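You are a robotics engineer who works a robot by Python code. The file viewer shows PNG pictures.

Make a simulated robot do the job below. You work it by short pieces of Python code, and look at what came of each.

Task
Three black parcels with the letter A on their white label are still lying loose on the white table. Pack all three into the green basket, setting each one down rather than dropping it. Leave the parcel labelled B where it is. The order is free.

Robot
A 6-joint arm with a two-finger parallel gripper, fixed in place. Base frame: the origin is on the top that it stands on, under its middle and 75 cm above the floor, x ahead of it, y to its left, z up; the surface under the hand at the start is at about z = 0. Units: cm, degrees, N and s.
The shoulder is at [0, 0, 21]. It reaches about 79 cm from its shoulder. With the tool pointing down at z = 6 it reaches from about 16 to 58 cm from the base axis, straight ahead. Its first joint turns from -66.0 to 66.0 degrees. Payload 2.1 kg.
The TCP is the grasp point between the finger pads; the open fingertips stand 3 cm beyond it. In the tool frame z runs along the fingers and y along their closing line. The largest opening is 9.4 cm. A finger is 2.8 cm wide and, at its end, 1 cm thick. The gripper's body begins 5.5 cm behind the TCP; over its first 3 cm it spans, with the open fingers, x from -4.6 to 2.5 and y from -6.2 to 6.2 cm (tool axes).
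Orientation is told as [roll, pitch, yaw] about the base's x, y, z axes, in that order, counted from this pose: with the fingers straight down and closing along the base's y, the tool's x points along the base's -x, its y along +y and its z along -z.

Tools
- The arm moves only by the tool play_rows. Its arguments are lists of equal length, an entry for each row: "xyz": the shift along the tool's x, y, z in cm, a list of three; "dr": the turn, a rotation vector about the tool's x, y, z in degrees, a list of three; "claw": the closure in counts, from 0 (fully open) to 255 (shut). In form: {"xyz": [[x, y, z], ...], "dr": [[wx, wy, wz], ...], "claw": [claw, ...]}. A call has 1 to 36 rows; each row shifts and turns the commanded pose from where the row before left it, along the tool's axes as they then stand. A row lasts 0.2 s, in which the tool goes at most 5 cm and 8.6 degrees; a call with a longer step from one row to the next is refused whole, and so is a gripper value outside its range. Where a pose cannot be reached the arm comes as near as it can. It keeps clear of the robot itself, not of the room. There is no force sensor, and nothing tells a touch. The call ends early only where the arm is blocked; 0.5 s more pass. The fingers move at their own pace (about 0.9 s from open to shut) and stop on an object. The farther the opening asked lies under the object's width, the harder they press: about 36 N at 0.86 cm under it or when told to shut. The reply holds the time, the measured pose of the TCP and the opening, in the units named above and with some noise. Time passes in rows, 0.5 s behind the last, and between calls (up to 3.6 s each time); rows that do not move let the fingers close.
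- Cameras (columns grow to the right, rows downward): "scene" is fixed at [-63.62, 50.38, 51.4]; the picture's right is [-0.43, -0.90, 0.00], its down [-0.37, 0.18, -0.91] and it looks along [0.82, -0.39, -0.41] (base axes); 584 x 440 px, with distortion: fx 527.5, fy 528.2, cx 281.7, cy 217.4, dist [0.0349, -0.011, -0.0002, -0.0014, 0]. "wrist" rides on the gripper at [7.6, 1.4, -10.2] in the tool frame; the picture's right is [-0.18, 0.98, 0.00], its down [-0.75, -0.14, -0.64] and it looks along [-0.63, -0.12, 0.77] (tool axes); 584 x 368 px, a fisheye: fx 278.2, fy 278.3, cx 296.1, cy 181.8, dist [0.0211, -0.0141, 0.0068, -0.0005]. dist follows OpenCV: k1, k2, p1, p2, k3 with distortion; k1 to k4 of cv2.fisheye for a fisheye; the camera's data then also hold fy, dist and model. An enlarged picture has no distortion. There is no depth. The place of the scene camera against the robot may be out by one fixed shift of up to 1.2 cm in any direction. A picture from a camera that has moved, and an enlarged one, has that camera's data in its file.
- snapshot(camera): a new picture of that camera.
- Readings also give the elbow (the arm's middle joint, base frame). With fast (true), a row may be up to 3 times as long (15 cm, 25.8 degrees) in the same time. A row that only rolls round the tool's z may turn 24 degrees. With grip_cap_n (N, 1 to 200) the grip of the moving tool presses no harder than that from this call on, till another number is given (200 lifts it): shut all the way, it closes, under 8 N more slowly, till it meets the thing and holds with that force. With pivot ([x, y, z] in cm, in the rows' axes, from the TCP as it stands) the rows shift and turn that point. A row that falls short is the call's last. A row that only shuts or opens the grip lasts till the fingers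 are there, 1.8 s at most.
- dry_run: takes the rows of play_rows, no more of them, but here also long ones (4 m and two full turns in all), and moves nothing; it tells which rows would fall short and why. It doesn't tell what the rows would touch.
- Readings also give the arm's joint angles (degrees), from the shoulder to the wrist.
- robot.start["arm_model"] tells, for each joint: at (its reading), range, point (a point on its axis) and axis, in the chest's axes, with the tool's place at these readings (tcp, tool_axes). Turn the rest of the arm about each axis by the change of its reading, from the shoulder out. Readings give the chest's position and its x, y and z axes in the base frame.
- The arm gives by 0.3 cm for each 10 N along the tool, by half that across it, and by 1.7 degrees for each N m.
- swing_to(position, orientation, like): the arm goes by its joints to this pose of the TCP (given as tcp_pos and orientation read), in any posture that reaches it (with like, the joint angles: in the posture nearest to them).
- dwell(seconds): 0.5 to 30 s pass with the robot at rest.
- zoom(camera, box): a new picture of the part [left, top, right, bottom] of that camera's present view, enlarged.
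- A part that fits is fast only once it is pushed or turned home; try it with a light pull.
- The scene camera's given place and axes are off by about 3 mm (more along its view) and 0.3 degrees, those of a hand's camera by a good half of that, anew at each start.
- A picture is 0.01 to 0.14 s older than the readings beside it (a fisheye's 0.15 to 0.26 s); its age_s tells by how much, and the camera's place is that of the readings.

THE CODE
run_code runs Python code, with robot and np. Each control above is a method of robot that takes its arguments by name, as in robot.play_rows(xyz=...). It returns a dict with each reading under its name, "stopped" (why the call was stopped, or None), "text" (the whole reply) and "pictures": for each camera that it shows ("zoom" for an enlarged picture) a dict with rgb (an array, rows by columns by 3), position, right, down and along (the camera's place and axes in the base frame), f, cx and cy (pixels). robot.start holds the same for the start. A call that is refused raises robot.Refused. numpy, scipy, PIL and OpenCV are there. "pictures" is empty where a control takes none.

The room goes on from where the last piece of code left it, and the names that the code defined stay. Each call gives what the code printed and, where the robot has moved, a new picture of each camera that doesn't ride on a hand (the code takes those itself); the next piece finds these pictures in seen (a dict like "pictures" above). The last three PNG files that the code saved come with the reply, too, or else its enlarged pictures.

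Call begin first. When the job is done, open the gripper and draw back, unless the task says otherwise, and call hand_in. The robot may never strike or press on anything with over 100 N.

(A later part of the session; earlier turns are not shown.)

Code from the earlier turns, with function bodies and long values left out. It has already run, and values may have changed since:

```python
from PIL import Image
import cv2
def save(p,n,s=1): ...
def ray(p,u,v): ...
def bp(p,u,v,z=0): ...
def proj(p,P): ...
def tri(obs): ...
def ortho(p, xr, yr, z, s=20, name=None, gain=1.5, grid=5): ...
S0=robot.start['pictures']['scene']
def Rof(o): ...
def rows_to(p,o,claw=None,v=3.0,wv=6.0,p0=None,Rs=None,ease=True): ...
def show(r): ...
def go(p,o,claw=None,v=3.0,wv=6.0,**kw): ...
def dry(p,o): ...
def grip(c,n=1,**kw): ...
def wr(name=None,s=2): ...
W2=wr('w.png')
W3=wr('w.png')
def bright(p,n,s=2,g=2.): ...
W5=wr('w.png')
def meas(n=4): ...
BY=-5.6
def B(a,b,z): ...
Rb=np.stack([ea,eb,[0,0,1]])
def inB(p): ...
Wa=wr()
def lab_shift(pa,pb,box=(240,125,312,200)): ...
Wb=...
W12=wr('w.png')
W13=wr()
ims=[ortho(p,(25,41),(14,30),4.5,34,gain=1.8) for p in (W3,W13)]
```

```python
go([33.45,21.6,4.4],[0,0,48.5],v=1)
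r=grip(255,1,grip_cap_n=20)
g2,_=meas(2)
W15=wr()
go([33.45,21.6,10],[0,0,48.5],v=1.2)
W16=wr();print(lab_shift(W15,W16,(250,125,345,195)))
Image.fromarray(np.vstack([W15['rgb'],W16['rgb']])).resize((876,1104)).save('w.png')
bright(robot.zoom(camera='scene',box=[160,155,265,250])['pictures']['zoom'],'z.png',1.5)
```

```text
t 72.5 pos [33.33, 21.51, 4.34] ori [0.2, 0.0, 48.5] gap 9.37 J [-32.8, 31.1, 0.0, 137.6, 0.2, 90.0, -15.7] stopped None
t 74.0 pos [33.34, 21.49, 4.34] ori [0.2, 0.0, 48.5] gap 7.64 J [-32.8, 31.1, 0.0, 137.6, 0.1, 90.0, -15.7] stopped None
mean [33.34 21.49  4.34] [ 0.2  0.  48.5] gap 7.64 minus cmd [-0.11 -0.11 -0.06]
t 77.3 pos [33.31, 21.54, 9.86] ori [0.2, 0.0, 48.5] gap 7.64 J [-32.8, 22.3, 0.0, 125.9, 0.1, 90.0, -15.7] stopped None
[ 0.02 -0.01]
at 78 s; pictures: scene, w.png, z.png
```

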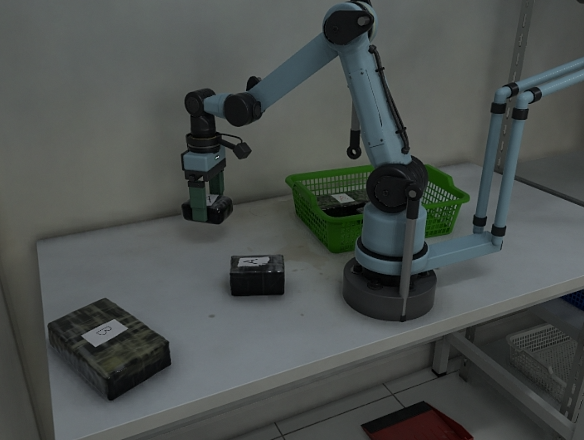

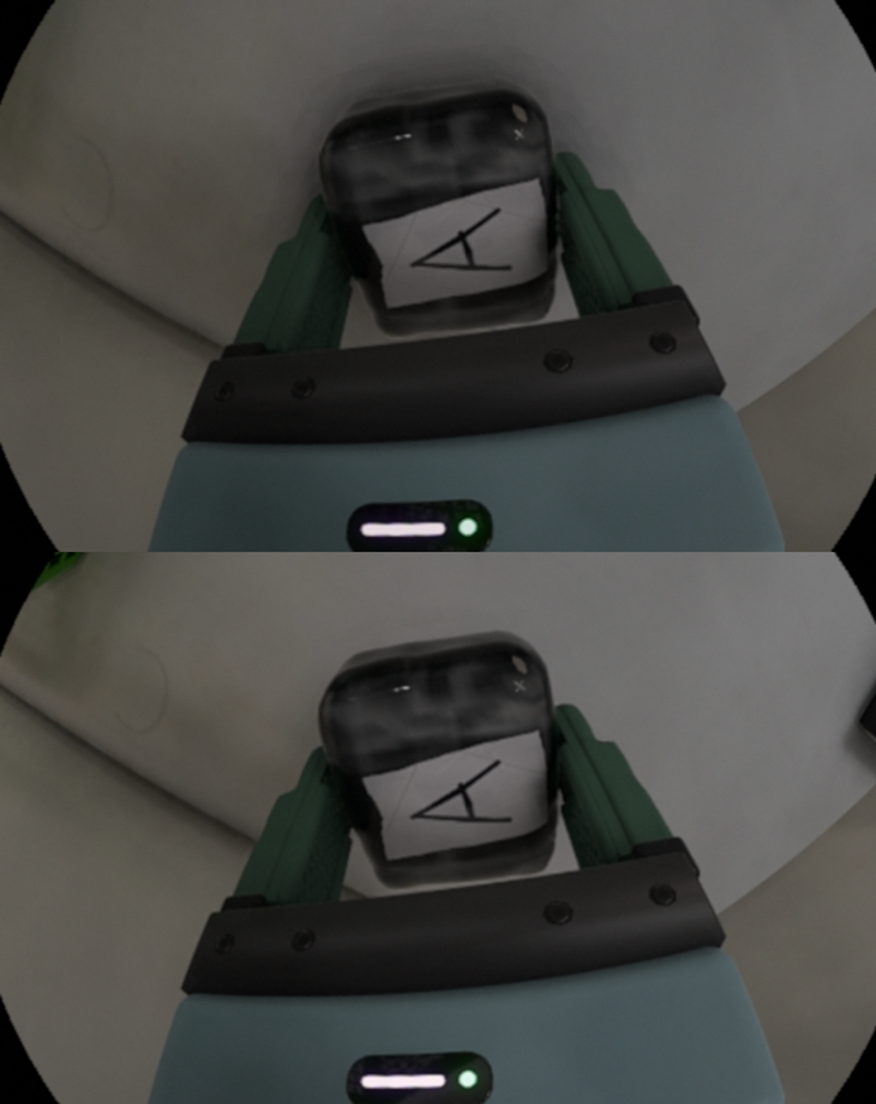

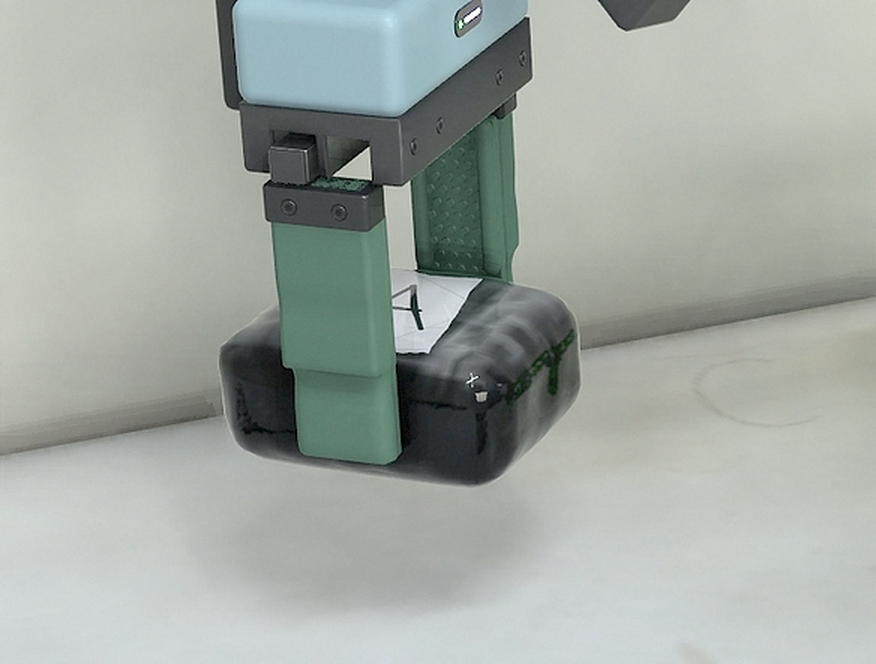

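```python
go([33.45,21.6,21.5],[0,0,48.5],v=2.5)
go([27,0,21.5],[0,0,15],v=3)
go(B(23.8,-20.1,21.5),[-0.2,0,BY-0.2],v=3)
go(B(23.8,-20.1,12),[-0.2,0,BY-0.2],v=1.5)
p,o=meas(1);print(Rb@p)
W17=wr('w.png')
ims=[ortho(inB(W17),(14,36),(-31,-5),zz,22,gain=1.8) for zz in (.4,4.)]
Image.fromarray(np.hstack(ims)).save('o.png')
```

```text
t 79.6 pos [33.39, 21.53, 21.51] ori [0.2, 0.0, 48.5] gap 7.64 J [-32.8, 11.9, 0.0, 100.1, 0.1, 90.0, -15.7] stopped None
t 81.9 pos [27.02, -0.23, 21.35] ori [0.2, 0.0, 15.2] gap 7.64 J [0.5, -17.7, 0.0, 98.9, 0.2, 90.2, -15.7] stopped None
t 84.3 pos [21.73, -22.49, 21.23] ori [0.2, 0.2, -5.4] gap 7.64 J [46.0, -7.1, 0.0, 101.5, 0.1, 90.2, -40.6] stopped None
t 86.5 pos [21.92, -22.4, 11.72] ori [0.2, 0.1, -5.5] gap 7.64 J [45.7, 2.8, 0.0, 126.0, 0.1, 90.1, -40.2] stopped None
mean [ 21.92 -22.4   11.73] [ 0.2  0.1 -5.5] gap 7.64 minus cmd [ 0.2  -0.07 -0.27]
[ 24.   -20.15  11.73]
at 88 s; pictures: scene, w.png, o.png
```

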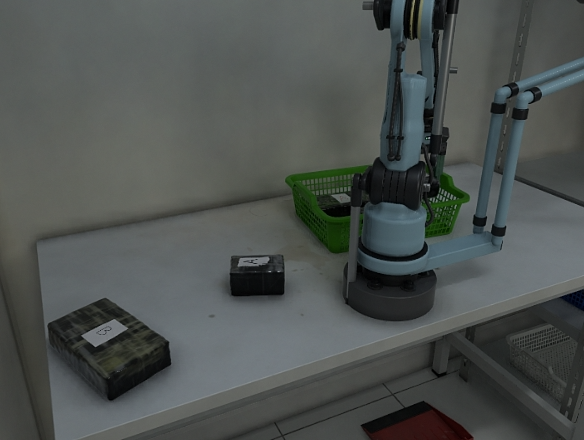

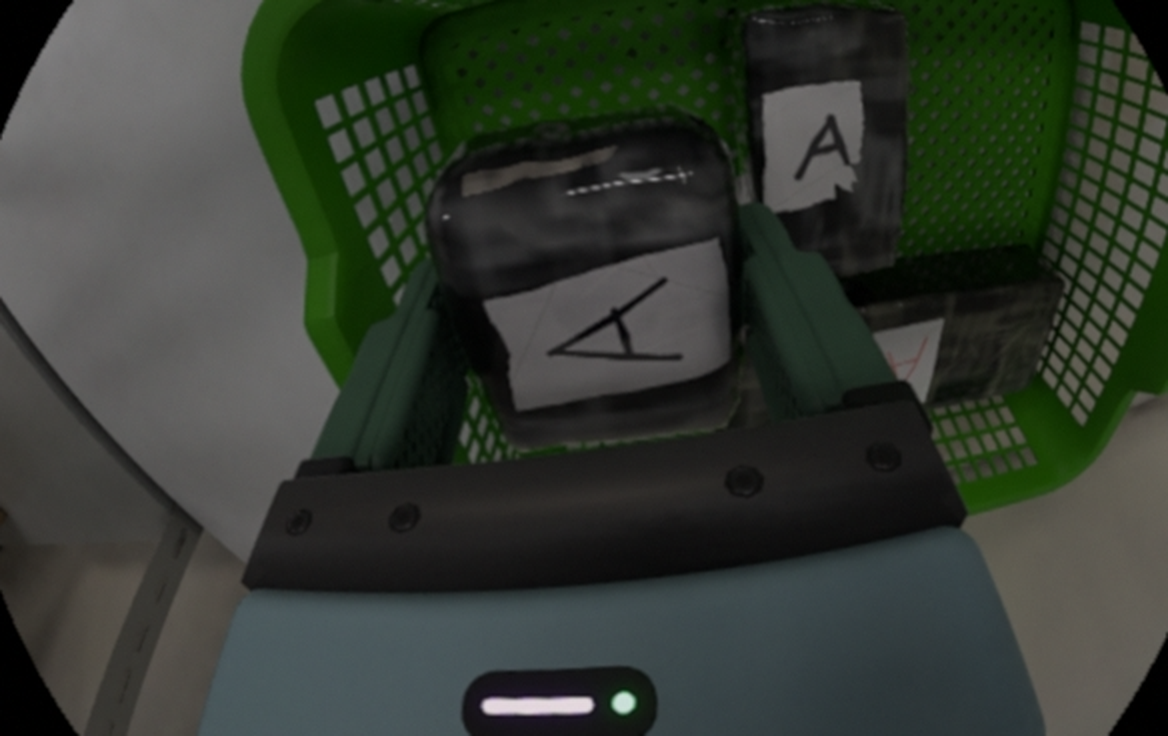

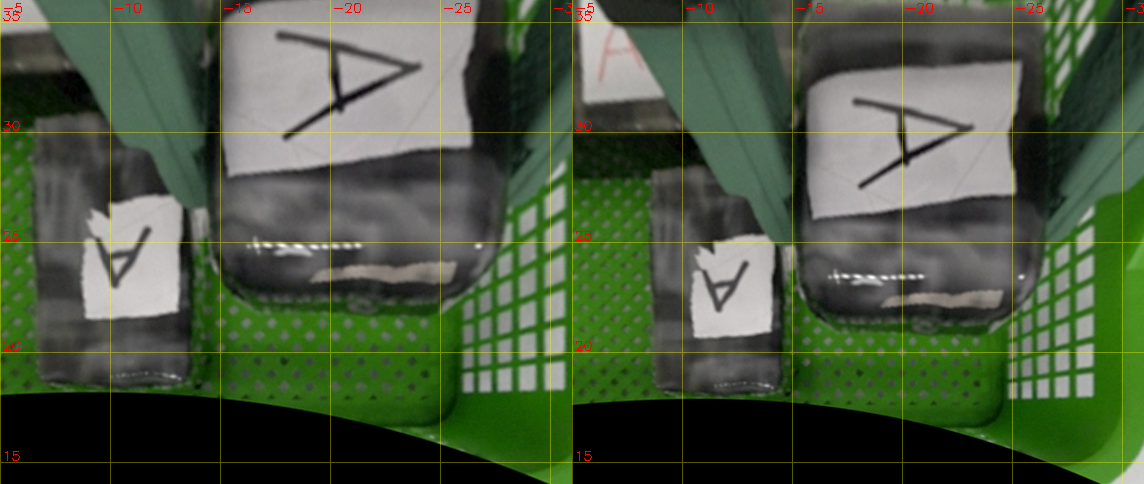

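```python
O=[-0.2,0,BY-0.2]
Wa=W17
for zc in (8.5,6.5,5.5,5.1,4.85,4.65):
    r=go(B(23.7,-20.1,zc),O,v=1)
    Wb=wr();p,o=meas(1);print('   ',zc,Rb@p,'label shift',lab_shift(Wa,Wb,(250,125,345,195)))
    if p[2]-zc>0.1: break
save(Wb,'w.png',2)
```

```text
t 89.0 pos [21.78, -22.41, 8.27] ori [0.2, 0.1, -5.5] gap 7.64 J [46.0, 8.6, 0.0, 135.5, 0.1, 90.1, -40.5] stopped None
mean [ 21.78 -22.4    8.28] [ 0.2  0.1 -5.5] gap 7.64 minus cmd [ 0.15 -0.08 -0.22]
    8.5 [ 23.86 -20.17   8.28] label shift [-0.01 -0.01]
t 91.3 pos [21.61, -22.55, 6.36] ori [0.2, 0.1, -5.5] gap 7.64 J [46.1, 12.9, 0.0, 141.0, 0.1, 90.1, -40.6] stopped None
mean [ 21.62 -22.55   6.32] [ 0.2  0.1 -5.5] gap 7.64 minus cmd [-0.01 -0.23 -0.18]
    6.5 [ 23.72 -20.33   6.32] label shift [-0.03  0.03]
t 93.0 pos [21.61, -22.55, 5.38] ori [0.2, 0.1, -5.5] gap 7.64 J [46.1, 15.1, 0.0, 143.8, 0.1, 90.1, -40.6] stopped None
mean [ 21.61 -22.55   5.34] [ 0.2  0.1 -5.5] gap 7.64 minus cmd [-0.02 -0.23 -0.16]
    5.5 [ 23.71 -20.33   5.34] label shift [-0.01  0.  ]
t 94.6 pos [21.71, -22.41, 4.96] ori [0.2, 0.1, -5.5] gap 7.64 J [46.1, 16.2, 0.0, 145.2, 0.1, 90.1, -40.6] stopped None
mean [ 21.7  -22.41   4.97] [ 0.2  0.1 -5.5] gap 7.64 minus cmd [ 0.07 -0.09 -0.13]
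    5.1 [ 23.78 -20.19   4.97] label shift [ 0.01 -0.  ]
t 96.2 pos [21.82, -22.36, 4.7] ori [0.2, 0.1, -5.4] gap 7.64 J [45.9, 16.8, 0.0, 145.7, 0.1, 90.1, -40.4] stopped None
mean [ 21.81 -22.36   4.68] [ 0.2  0.1 -5.5] gap 7.64 minus cmd [ 0.18 -0.04 -0.17]
    4.85 [ 23.89 -20.13   4.68] label shift [-0. -0.]
t 97.6 pos [21.89, -22.45, 4.66] ori [0.2, 0.2, -5.4] gap 7.64 J [46.0, 17.1, 0.0, 145.8, 0.1, 90.2, -40.5] stopped None
mean [ 21.87 -22.47   4.66] [ 0.2  0.2 -5.4] gap 7.64 minus cmd [ 0.24 -0.15  0.01]
    4.65 [ 23.96 -20.23   4.66] label shift [-0.11  0.28]
at 99 s; pictures: scene, w.png
```

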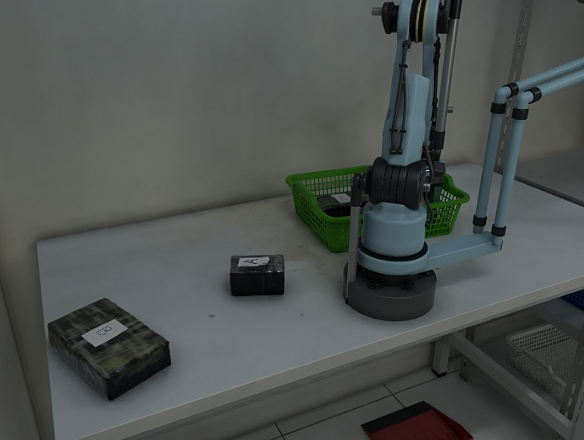

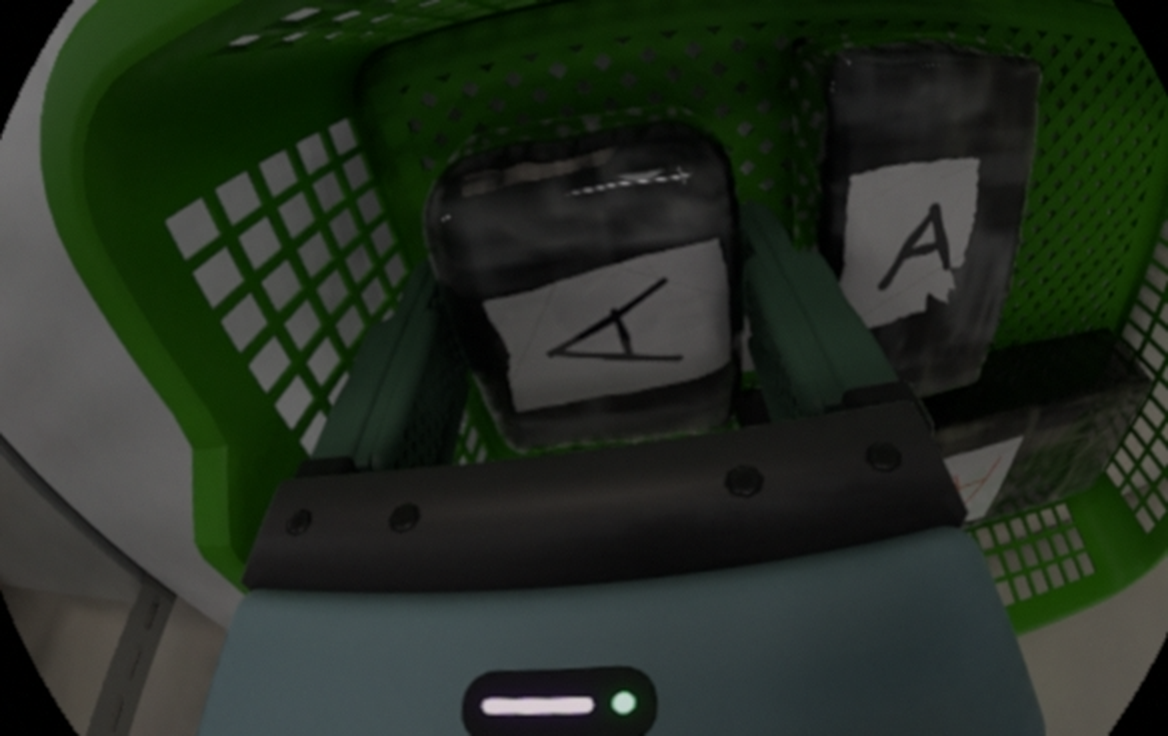

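```python
grip(27,1)
print(robot.dwell(seconds=0.8)['finger_gap'])
Wc=wr()
go(B(23.7,-20.05,7),O,v=0.7)
Wd=wr()
go(B(23.7,-20.05,16),O,v=1.5)
go(B(24,-11.1,23),[0,10,BY],v=2.5)
W18=wr('w.png')
ims=[ortho(inB(W18),(12,42),(-31,8),zz,15,gain=1.8) for zz in (.4,4.)]
Image.fromarray(np.hstack(ims)).save('o.png')
Image.fromarray(np.vstack([Wc['rgb'],Wd['rgb']])).resize((876,1104)).save('w2.png')
```

```text
t 99.3 pos [21.79, -22.51, 4.45] ori [0.2, 0.2, -5.4] gap 8.43 J [46.0, 17.6, 0.0, 146.4, 0.1, 90.2, -40.6] stopped None
8.43
t 102.1 pos [21.77, -22.41, 6.82] ori [0.2, 0.2, -5.4] gap 8.43 J [45.8, 12.0, 0.0, 139.7, 0.1, 90.2, -40.4] stopped None
t 104.6 pos [21.68, -22.52, 15.91] ori [0.2, 0.2, -5.4] gap 8.43 J [46.0, -3.1, 0.0, 115.0, 0.1, 90.2, -40.6] stopped None
t 106.5 pos [22.88, -13.6, 22.91] ori [0.2, 10.1, -5.4] gap 8.43 J [28.1, -11.5, 0.0, 97.6, -3.7, 99.3, -23.0] stopped None
at 107 s; pictures: scene, w.png, o.png, w2.png
```

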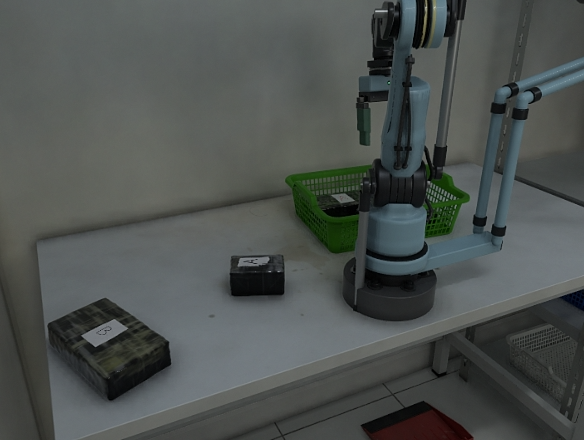

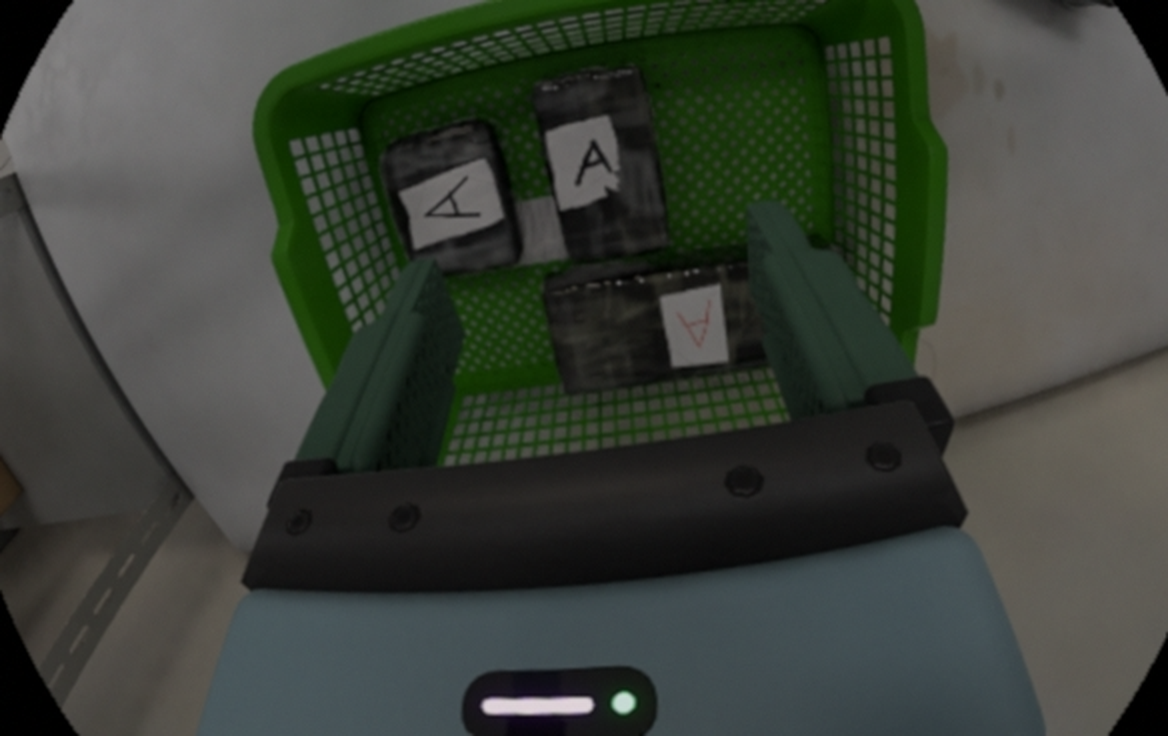

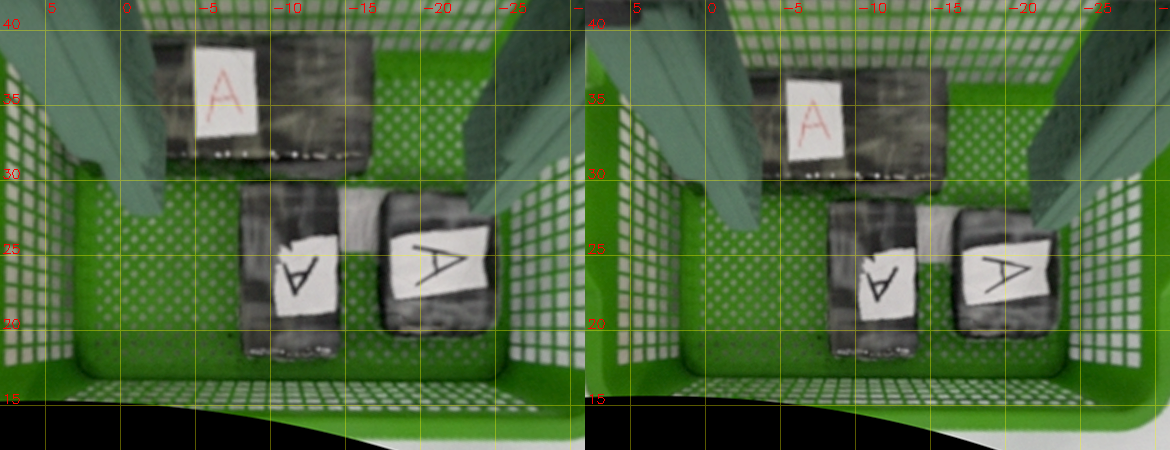

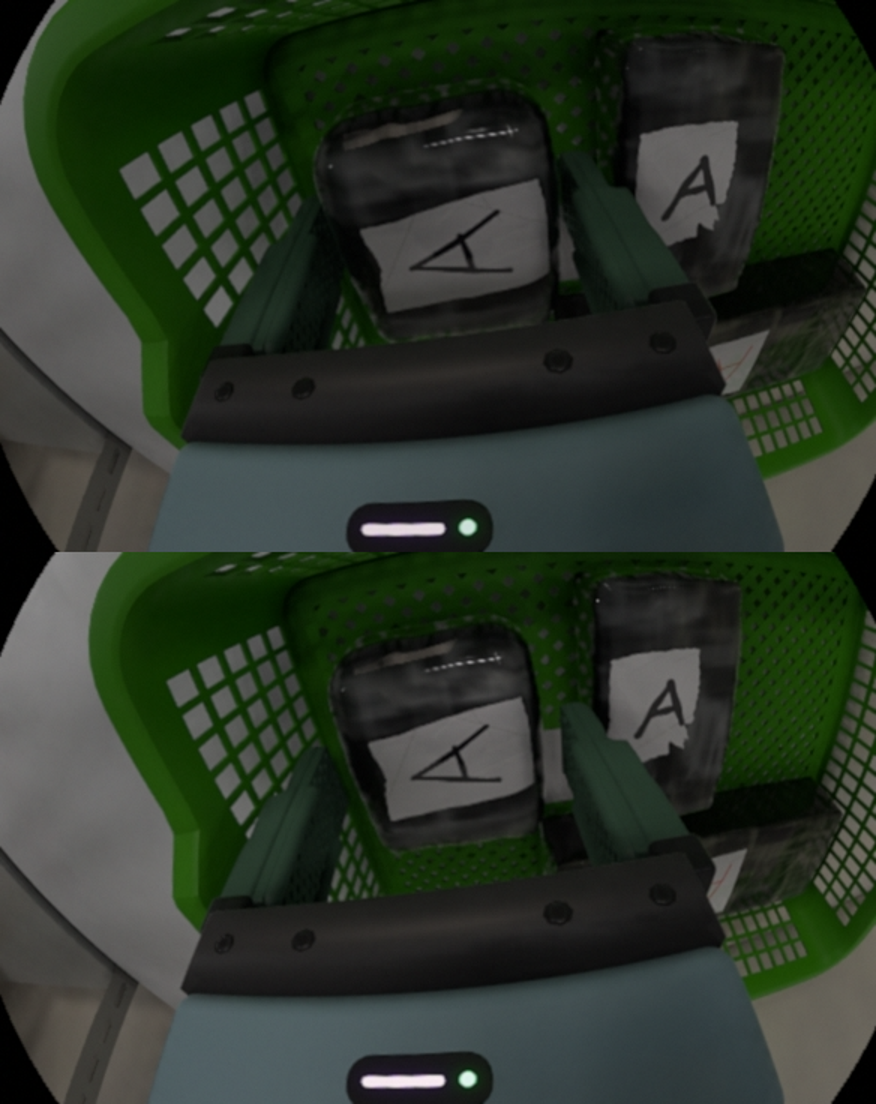

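```python
go([24,8,22],[0,0,25],claw=0)
dry([12.15,19.35,13],[0,0,67])
go([14,19.5,20],[0,0,62])
go([12.15,19.35,13],[0,0,67],v=2)
dry([12.15,19.35,4.8],[0,0,67])
W19=wr('w.png')
ims=[ortho(p,(4,20),(11,27),5.5,34,gain=1.8) for p in (W2,W19)]
Image.fromarray(np.hstack(ims)).save('o2.png')
```

```text
t 109.5 pos [24.06, 7.95, 21.95] ori [0.0, 0.0, 25.1] gap 9.39 J [-18.1, -22.7, 0.0, 95.7, 0.1, 90.0, -7.0] stopped None
every row is in reach
t 111.7 pos [14.02, 19.21, 19.97] ori [0.3, -0.4, 62.2] gap 9.39 J [-53.5, -26.2, 0.0, 98.9, 0.4, 89.7, -8.7] stopped None
t 113.4 pos [12.29, 19.23, 12.91] ori [0.3, -0.3, 67.2] gap 9.39 J [-57.2, -22.4, 0.0, 117.7, 0.3, 89.7, -10.0] stopped None
every row is in reach
at 114 s; pictures: scene, w.png, o2.png
```

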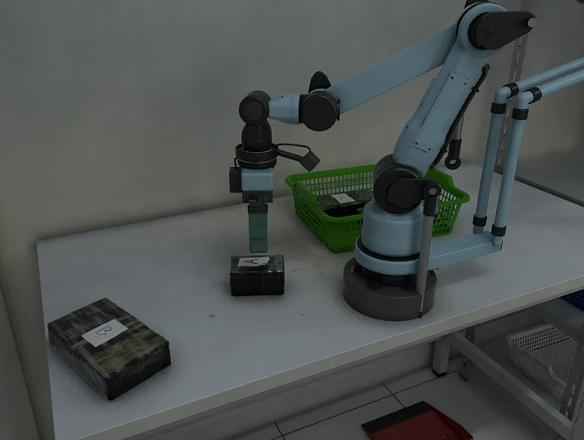

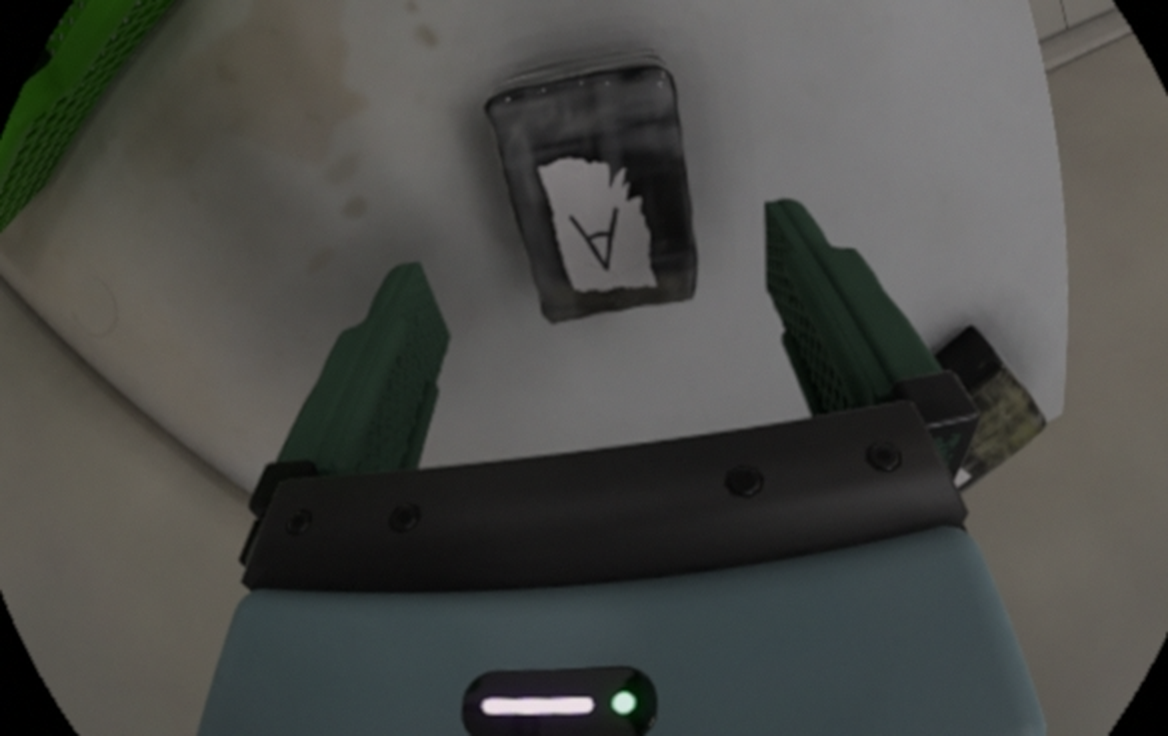

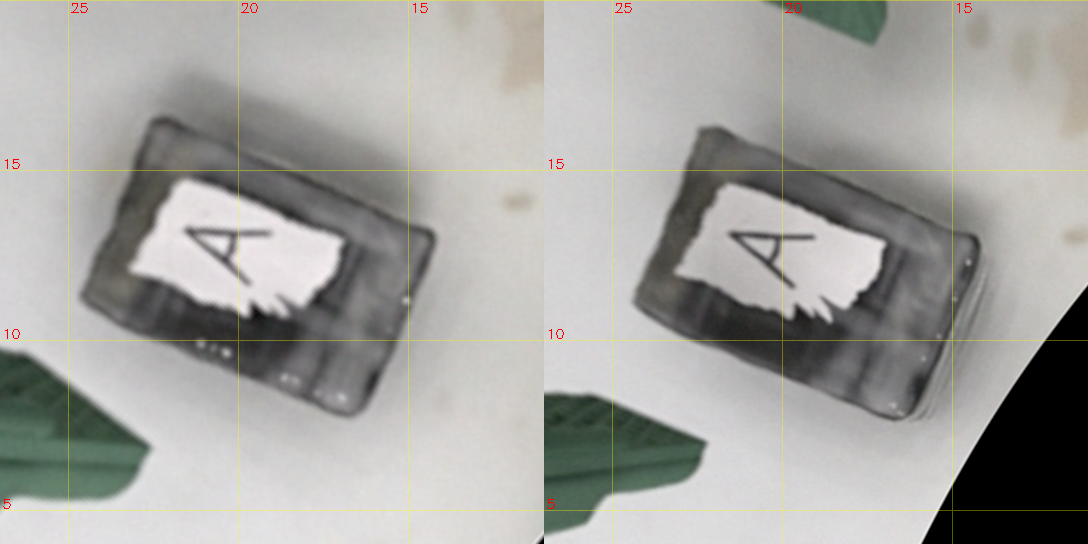

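```python
go([11.95,19.45,5.3],[-0.2,0.2,66.8],v=1.2)
meas(1)
Wa=wr()
r=grip(255,1,grip_cap_n=20)
g3,_=meas(2)
W20=wr()
go([11.95,19.45,10],[-0.2,0.2,66.8],v=1.2)
W21=wr();print(lab_shift(W20,W21,(260,130,345,210)))
Image.fromarray(np.vstack([Wa['rgb'],W20['rgb'],W21['rgb']])).save('w.png')
bright(robot.zoom(camera='scene',box=[200,190,320,305])['pictures']['zoom'],'z.png',1.5)
```

```text
t 116.2 pos [11.94, 19.17, 5.24] ori [-0.2, 0.1, 67.2] gap 9.39 J [-58.5, -1.8, 0.0, 147.5, -0.2, 90.1, -8.7] stopped None
mean [11.95 19.17  5.25] [-0.2  0.1 67.2] gap 9.39 minus cmd [ 0.   -0.28 -0.05]
t 118.9 pos [11.87, 19.26, 5.46] ori [-0.1, 0.1, 67.2] gap 6.78 J [-58.4, -2.4, 0.0, 146.8, -0.2, 90.1, -8.8] stopped None
mean [11.88 19.26  5.46] [-0.1  0.1 67.2] gap 6.77 minus cmd [-0.07 -0.19  0.16]
t 122.0 pos [11.9, 19.29, 9.93] ori [-0.1, 0.2, 67.1] gap 6.77 J [-58.5, -16.5, 0.0, 127.9, -0.2, 90.1, -8.6] stopped None
[ 0.13 -0.13]
at 122 s; pictures: scene, w.png, z.png
```

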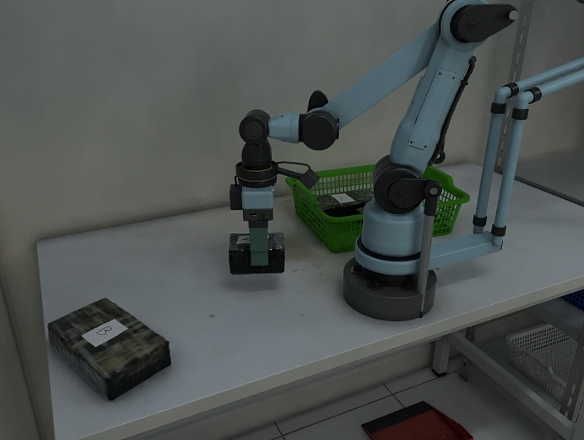

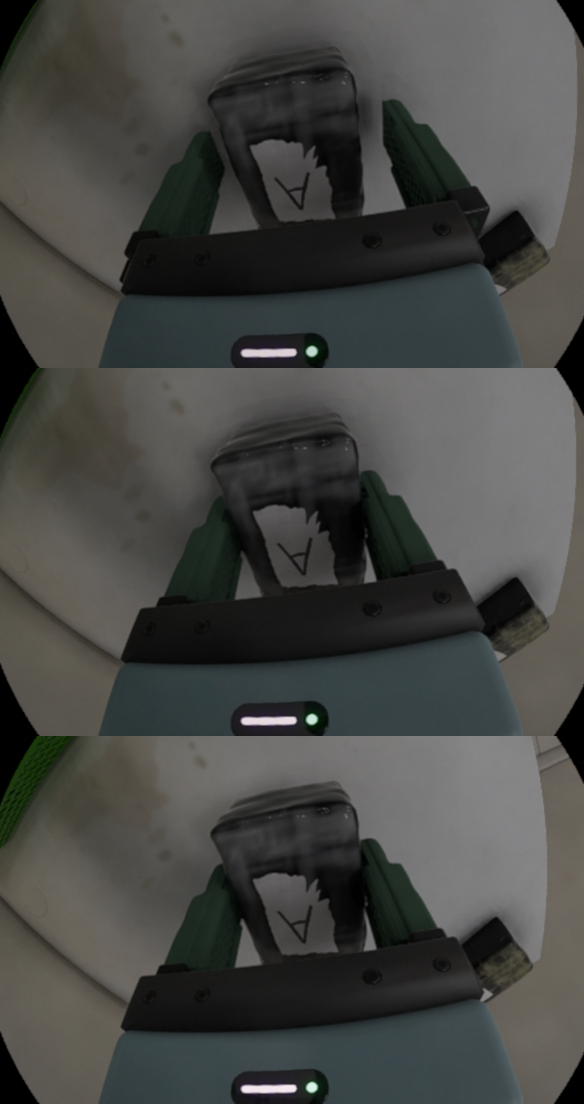

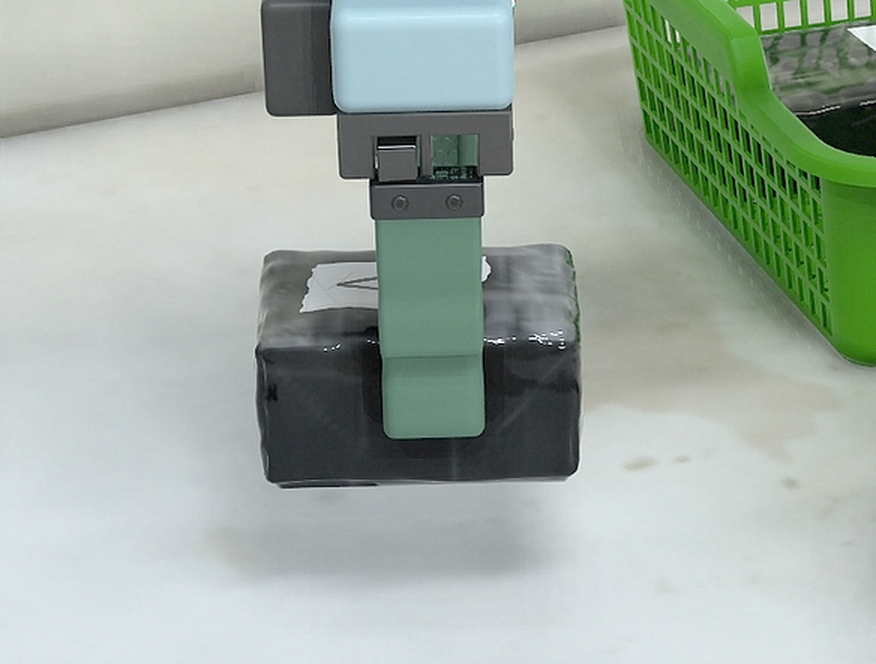

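```python
go([13,20,22.5],[0,0,64],v=2.5)
go([22.5,10,22.5],[0,0,27],v=3)
O=[0,0,BY-0.1]
go(B(23.1,-2.35,22.5),O,v=3)
go(B(23.1,-2.35,19),O,v=1.5)
p,o=meas(1);print(Rb@p)
go(B(23.1,-2.35,12.5),O,v=1.3)
p,o=meas(1);print(Rb@p)
W22=wr('w.png');print(lab_shift(W21,W22,(260,130,345,210)))
ims=[ortho(inB(W22),(14,36),(-17,9),zz,22,gain=1.8) for zz in (.4,4.)]
Image.fromarray(np.hstack(ims)).save('o.png')
bright(robot.zoom(camera='scene',box=[280,125,420,260])['pictures']['zoom'],'z.png',1.5)
```

```text
t 124.5 pos [13.07, 19.63, 22.4] ori [0.2, -0.2, 64.3] gap 6.77 J [-56.3, -27.1, 0.0, 93.0, 0.2, 89.8, -8.0] stopped None
t 126.8 pos [22.54, 9.76, 22.41] ori [0.5, -0.1, 27.2] gap 6.77 J [-23.0, -24.6, 0.0, 94.2, 0.5, 89.9, -4.2] stopped None
t 128.8 pos [22.93, -4.93, 22.11] ori [0.4, 0.2, -5.5] gap 6.77 J [12.4, -27.5, 0.0, 93.2, 0.4, 90.3, -6.8] stopped None
t 130.1 pos [22.77, -4.78, 18.66] ori [0.3, 0.1, -5.4] gap 6.77 J [12.1, -26.4, 0.0, 101.8, 0.4, 90.3, -6.6] stopped None
mean [22.78 -4.78 18.69] [ 0.3  0.1 -5.4] gap 6.77 minus cmd [ 0.02 -0.19 -0.31]
[23.14 -2.53 18.69]
t 132.3 pos [22.67, -4.71, 12.3] ori [0.3, 0.1, -5.4] gap 6.77 J [12.1, -19.1, 0.0, 120.6, 0.4, 90.3, -6.6] stopped None
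mean [22.67 -4.69 12.31] [ 0.3  0.1 -5.4] gap 6.77 minus cmd [-0.09 -0.1  -0.19]
[23.02 -2.46 12.31]
[0.15 0.26]
at 133 s; pictures: scene, w.png, o.png, z.png
```

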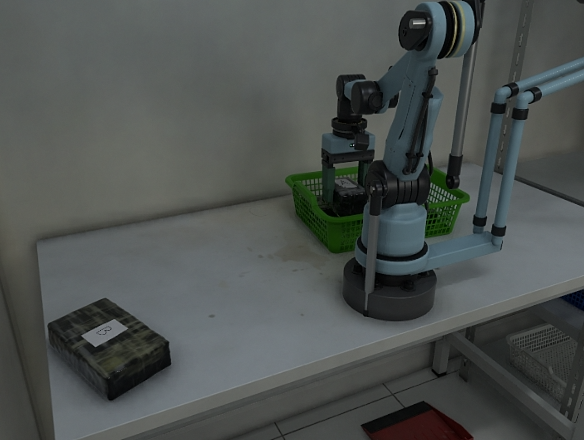

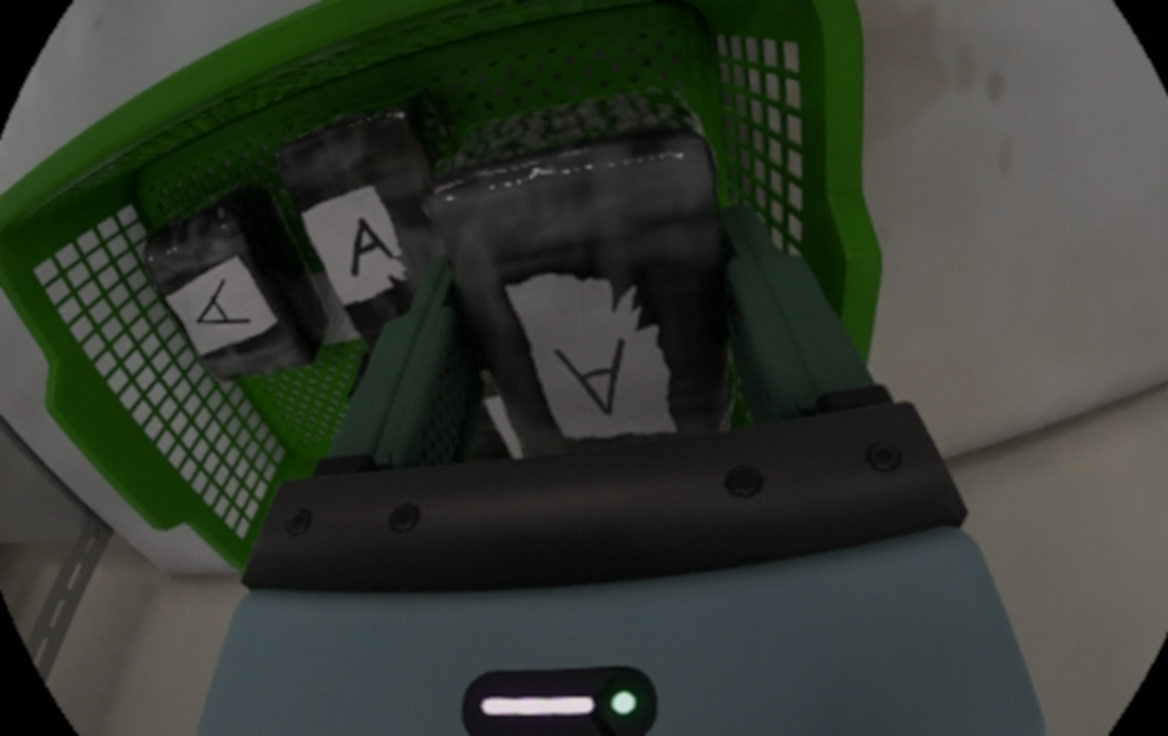

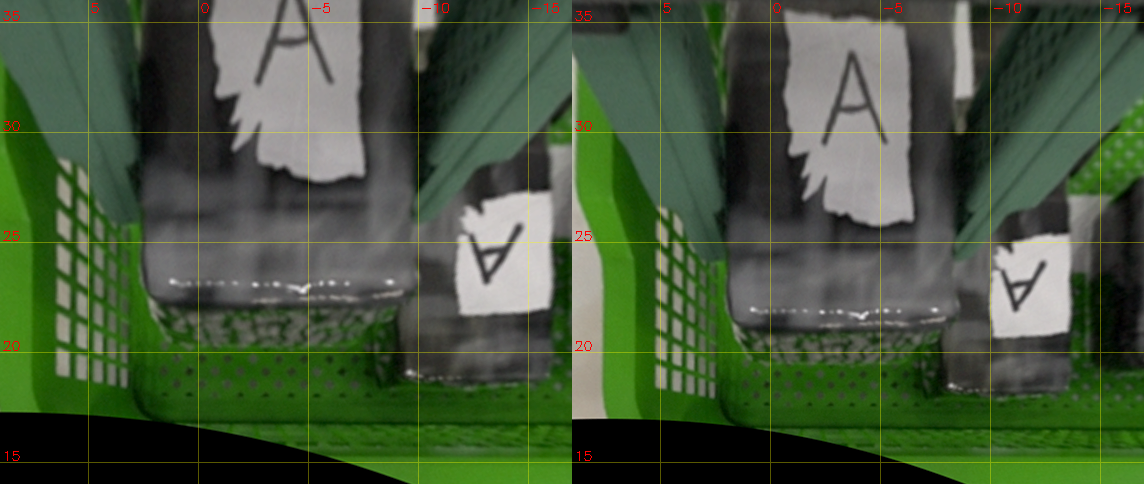

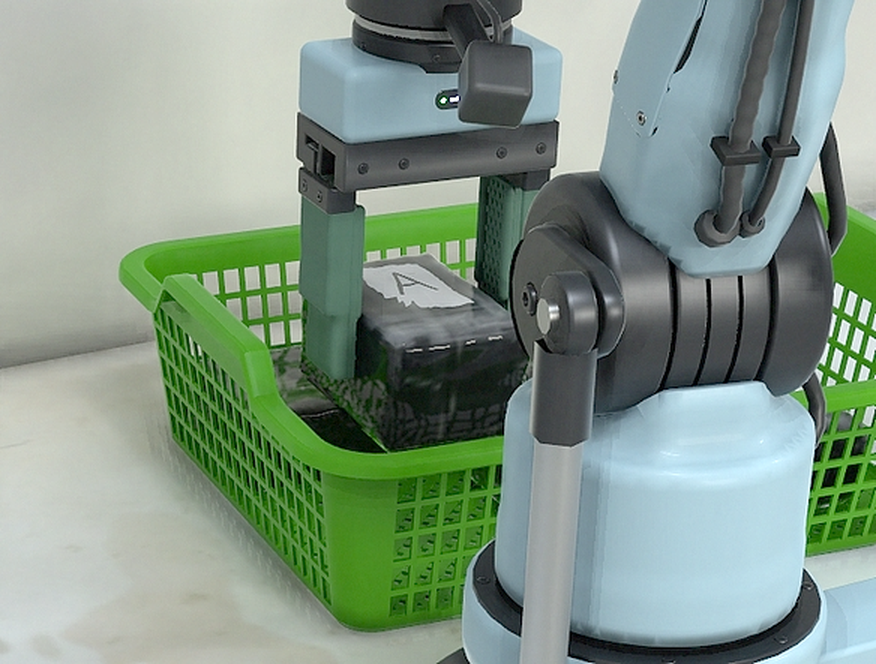

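```python
Wa=W22
for zc in (9.5,7.5,6.5,6.2,6.0,5.85,5.7):
    r=go(B(23.15,-2.3,zc),O,v=1)
    Wb=wr();p,o=meas(1);print('   ',zc,Rb@p,'label shift',lab_shift(Wa,Wb,(260,130,345,210)))
    if p[2]-zc>0.03: break
save(Wb,'w.png',2)
bright(robot.zoom(camera='scene',box=[280,135,410,260])['pictures']['zoom'],'z.png',1.5)
```

```text
t 135.0 pos [23.08, -4.67, 9.42] ori [0.3, 0.1, -5.4] gap 6.77 J [11.9, -12.0, 0.0, 131.4, 0.4, 90.3, -6.4] stopped None
mean [22.83 -4.73  9.33] [ 0.3  0.1 -5.4] gap 6.77 minus cmd [ 0.01 -0.18 -0.17]
    9.5 [23.18 -2.48  9.33] label shift [-0.02  0.  ]
t 137.2 pos [22.92, -4.85, 7.25] ori [0.3, 0.1, -5.4] gap 6.77 J [12.1, -6.5, 0.0, 139.4, 0.4, 90.3, -6.6] stopped None
mean [22.93 -4.85  7.26] [ 0.3  0.1 -5.4] gap 6.77 minus cmd [ 0.11 -0.3  -0.24]
    7.5 [23.29 -2.59  7.26] label shift [-0.    0.05]
t 138.9 pos [22.91, -4.8, 6.16] ori [0.3, 0.1, -5.4] gap 6.77 J [12.0, -3.1, 0.0, 143.5, 0.4, 90.3, -6.4] stopped None
mean [22.87 -4.83  6.19] [ 0.3  0.1 -5.4] gap 6.77 minus cmd [ 0.05 -0.28 -0.31]
    6.5 [23.23 -2.58  6.19] label shift [0.   0.02]
t 140.5 pos [22.87, -4.73, 6.04] ori [0.3, 0.1, -5.4] gap 6.77 J [12.1, -2.3, 0.0, 144.6, 0.4, 90.3, -6.5] stopped None
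mean [22.87 -4.73  6.04] [ 0.3  0.1 -5.4] gap 6.77 minus cmd [ 0.05 -0.18 -0.16]
    6.2 [23.22 -2.48  6.04] label shift [0.   0.02]
t 142.0 pos [22.83, -4.72, 5.88] ori [0.3, 0.1, -5.4] gap 6.77 J [12.1, -1.8, 0.0, 145.2, 0.4, 90.3, -6.5] stopped None
mean [22.83 -4.72  5.89] [ 0.3  0.1 -5.4] gap 6.77 minus cmd [ 0.01 -0.17 -0.11]
    6.0 [23.18 -2.47  5.89] label shift [-0. -0.]
t 143.5 pos [22.94, -4.89, 5.81] ori [0.3, 0.2, -5.5] gap 6.77 J [12.0, -1.7, 0.0, 145.5, 0.3, 90.1, -6.5] stopped None
mean [22.94 -4.89  5.81] [ 0.3  0.2 -5.5] gap 6.77 minus cmd [ 0.12 -0.34 -0.04]
    5.85 [23.31 -2.63  5.81] label shift [-0.01 -0.02]
t 144.9 pos [22.95, -4.87, 5.79] ori [0.2, 0.0, -5.5] gap 6.77 J [11.8, -1.6, 0.0, 145.6, 0.1, 90.1, -6.2] stopped None
mean [22.95 -4.88  5.79] [ 0.2  0.  -5.5] gap 6.77 minus cmd [ 0.13 -0.33  0.09]
    5.7 [23.32 -2.62  5.79] label shift [-0.01 -0.05]
at 146 s; pictures: scene, w.png, z.png
```

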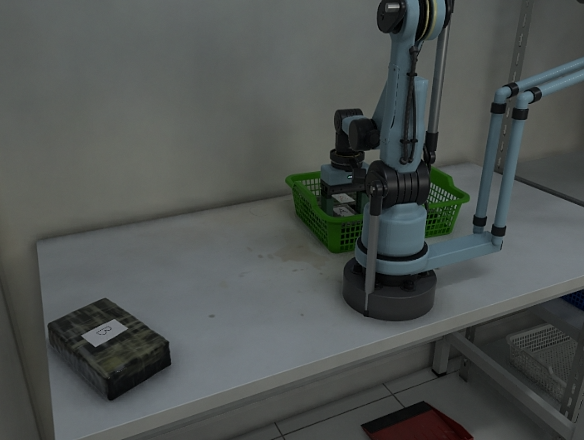

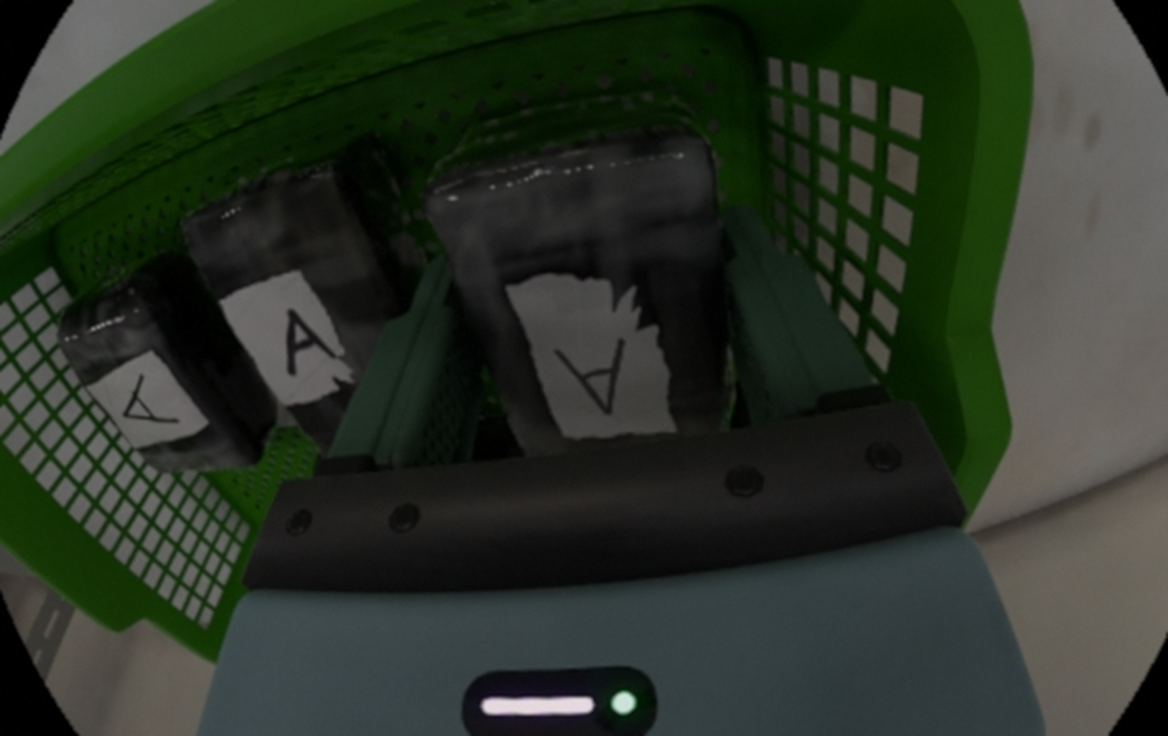

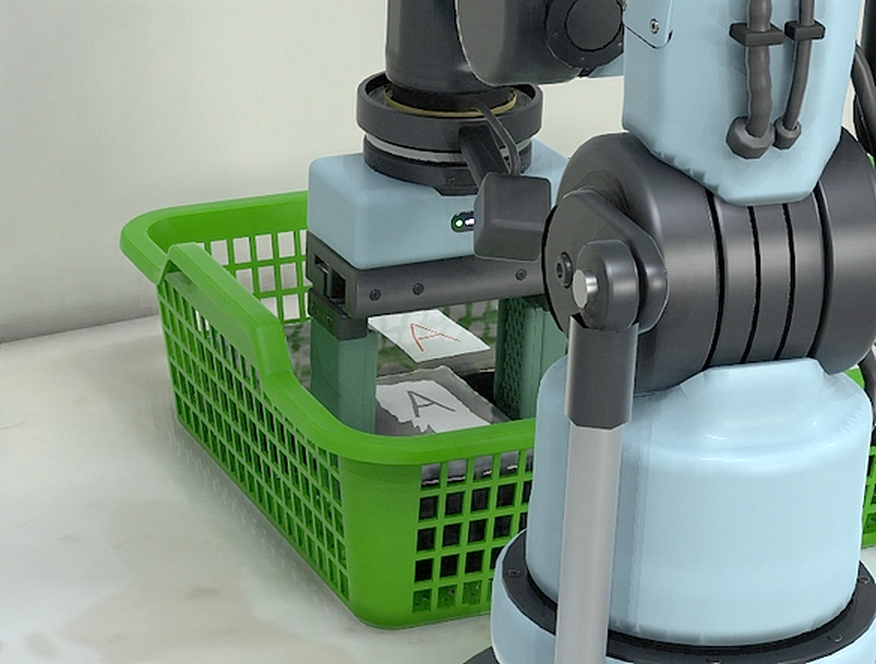

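```python
go(B(23.2,-2.35,5.85),O,v=1)
grip(47,1)
print(robot.dwell(seconds=0.8)['finger_gap'])
go(B(23.2,-2.35,9.5),O,v=0.8)
go(B(23.2,-2.35,19),O,v=1.5)
go(B(27,-11.1,29),[0,20,BY],v=2.5)
grip(0,1,grip_cap_n=200)
robot.dwell(seconds=2)
W23=wr();bright(W23,'w.png',2,1.4)
ims=[ortho(inB(p),(12,42),(-31,8),.4,15,gain=1.8) for p in (W5,W23)]
Image.fromarray(np.hstack(ims)).save('o.png')
go([24.3,11.9,32.9],[0,0,0])
S1=robot.snapshot(camera='scene')['pictures']['scene']
Image.fromarray(np.clip(np.hstack([S0['rgb'],S1['rgb']])*1.6,0,255).astype(np.uint8)).save('s.png')
```

```text
t 146.4 pos [22.95, -4.87, 5.83] ori [0.3, 0.0, -5.6] gap 6.77 J [12.0, -1.4, 0.0, 145.5, 0.2, 90.1, -6.4] stopped None
t 147.1 pos [22.91, -4.8, 5.67] ori [0.3, 0.0, -5.6] gap 7.69 J [12.0, -1.1, 0.0, 146.0, 0.2, 90.1, -6.4] stopped None
7.69
t 149.7 pos [23.02, -4.87, 9.31] ori [0.3, 0.0, -5.6] gap 7.69 J [12.0, -12.0, 0.0, 131.5, 0.2, 90.1, -6.4] stopped None
t 151.8 pos [22.96, -4.77, 18.78] ori [0.3, 0.0, -5.6] gap 7.69 J [12.2, -26.2, 0.0, 101.6, 0.2, 90.1, -6.6] stopped None
t 153.8 pos [25.7, -14.0, 28.9] ori [0.2, 20.0, -5.3] gap 7.69 J [24.4, 1.5, 0.0, 87.1, -6.6, 108.9, -20.2] stopped None
t 154.5 pos [25.72, -14.01, 28.89] ori [0.2, 20.0, -5.3] gap 9.34 J [24.4, 1.5, 0.0, 87.2, -6.6, 108.9, -20.2] stopped None
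t 159.6 pos [24.18, 11.63, 32.69] ori [-0.1, -0.1, 0.4] gap 9.34 J [-25.9, -16.5, 0.0, 72.9, -0.1, 89.9, 25.5] stopped None
at 160 s; pictures: scene, w.png, o.png, s.png
```

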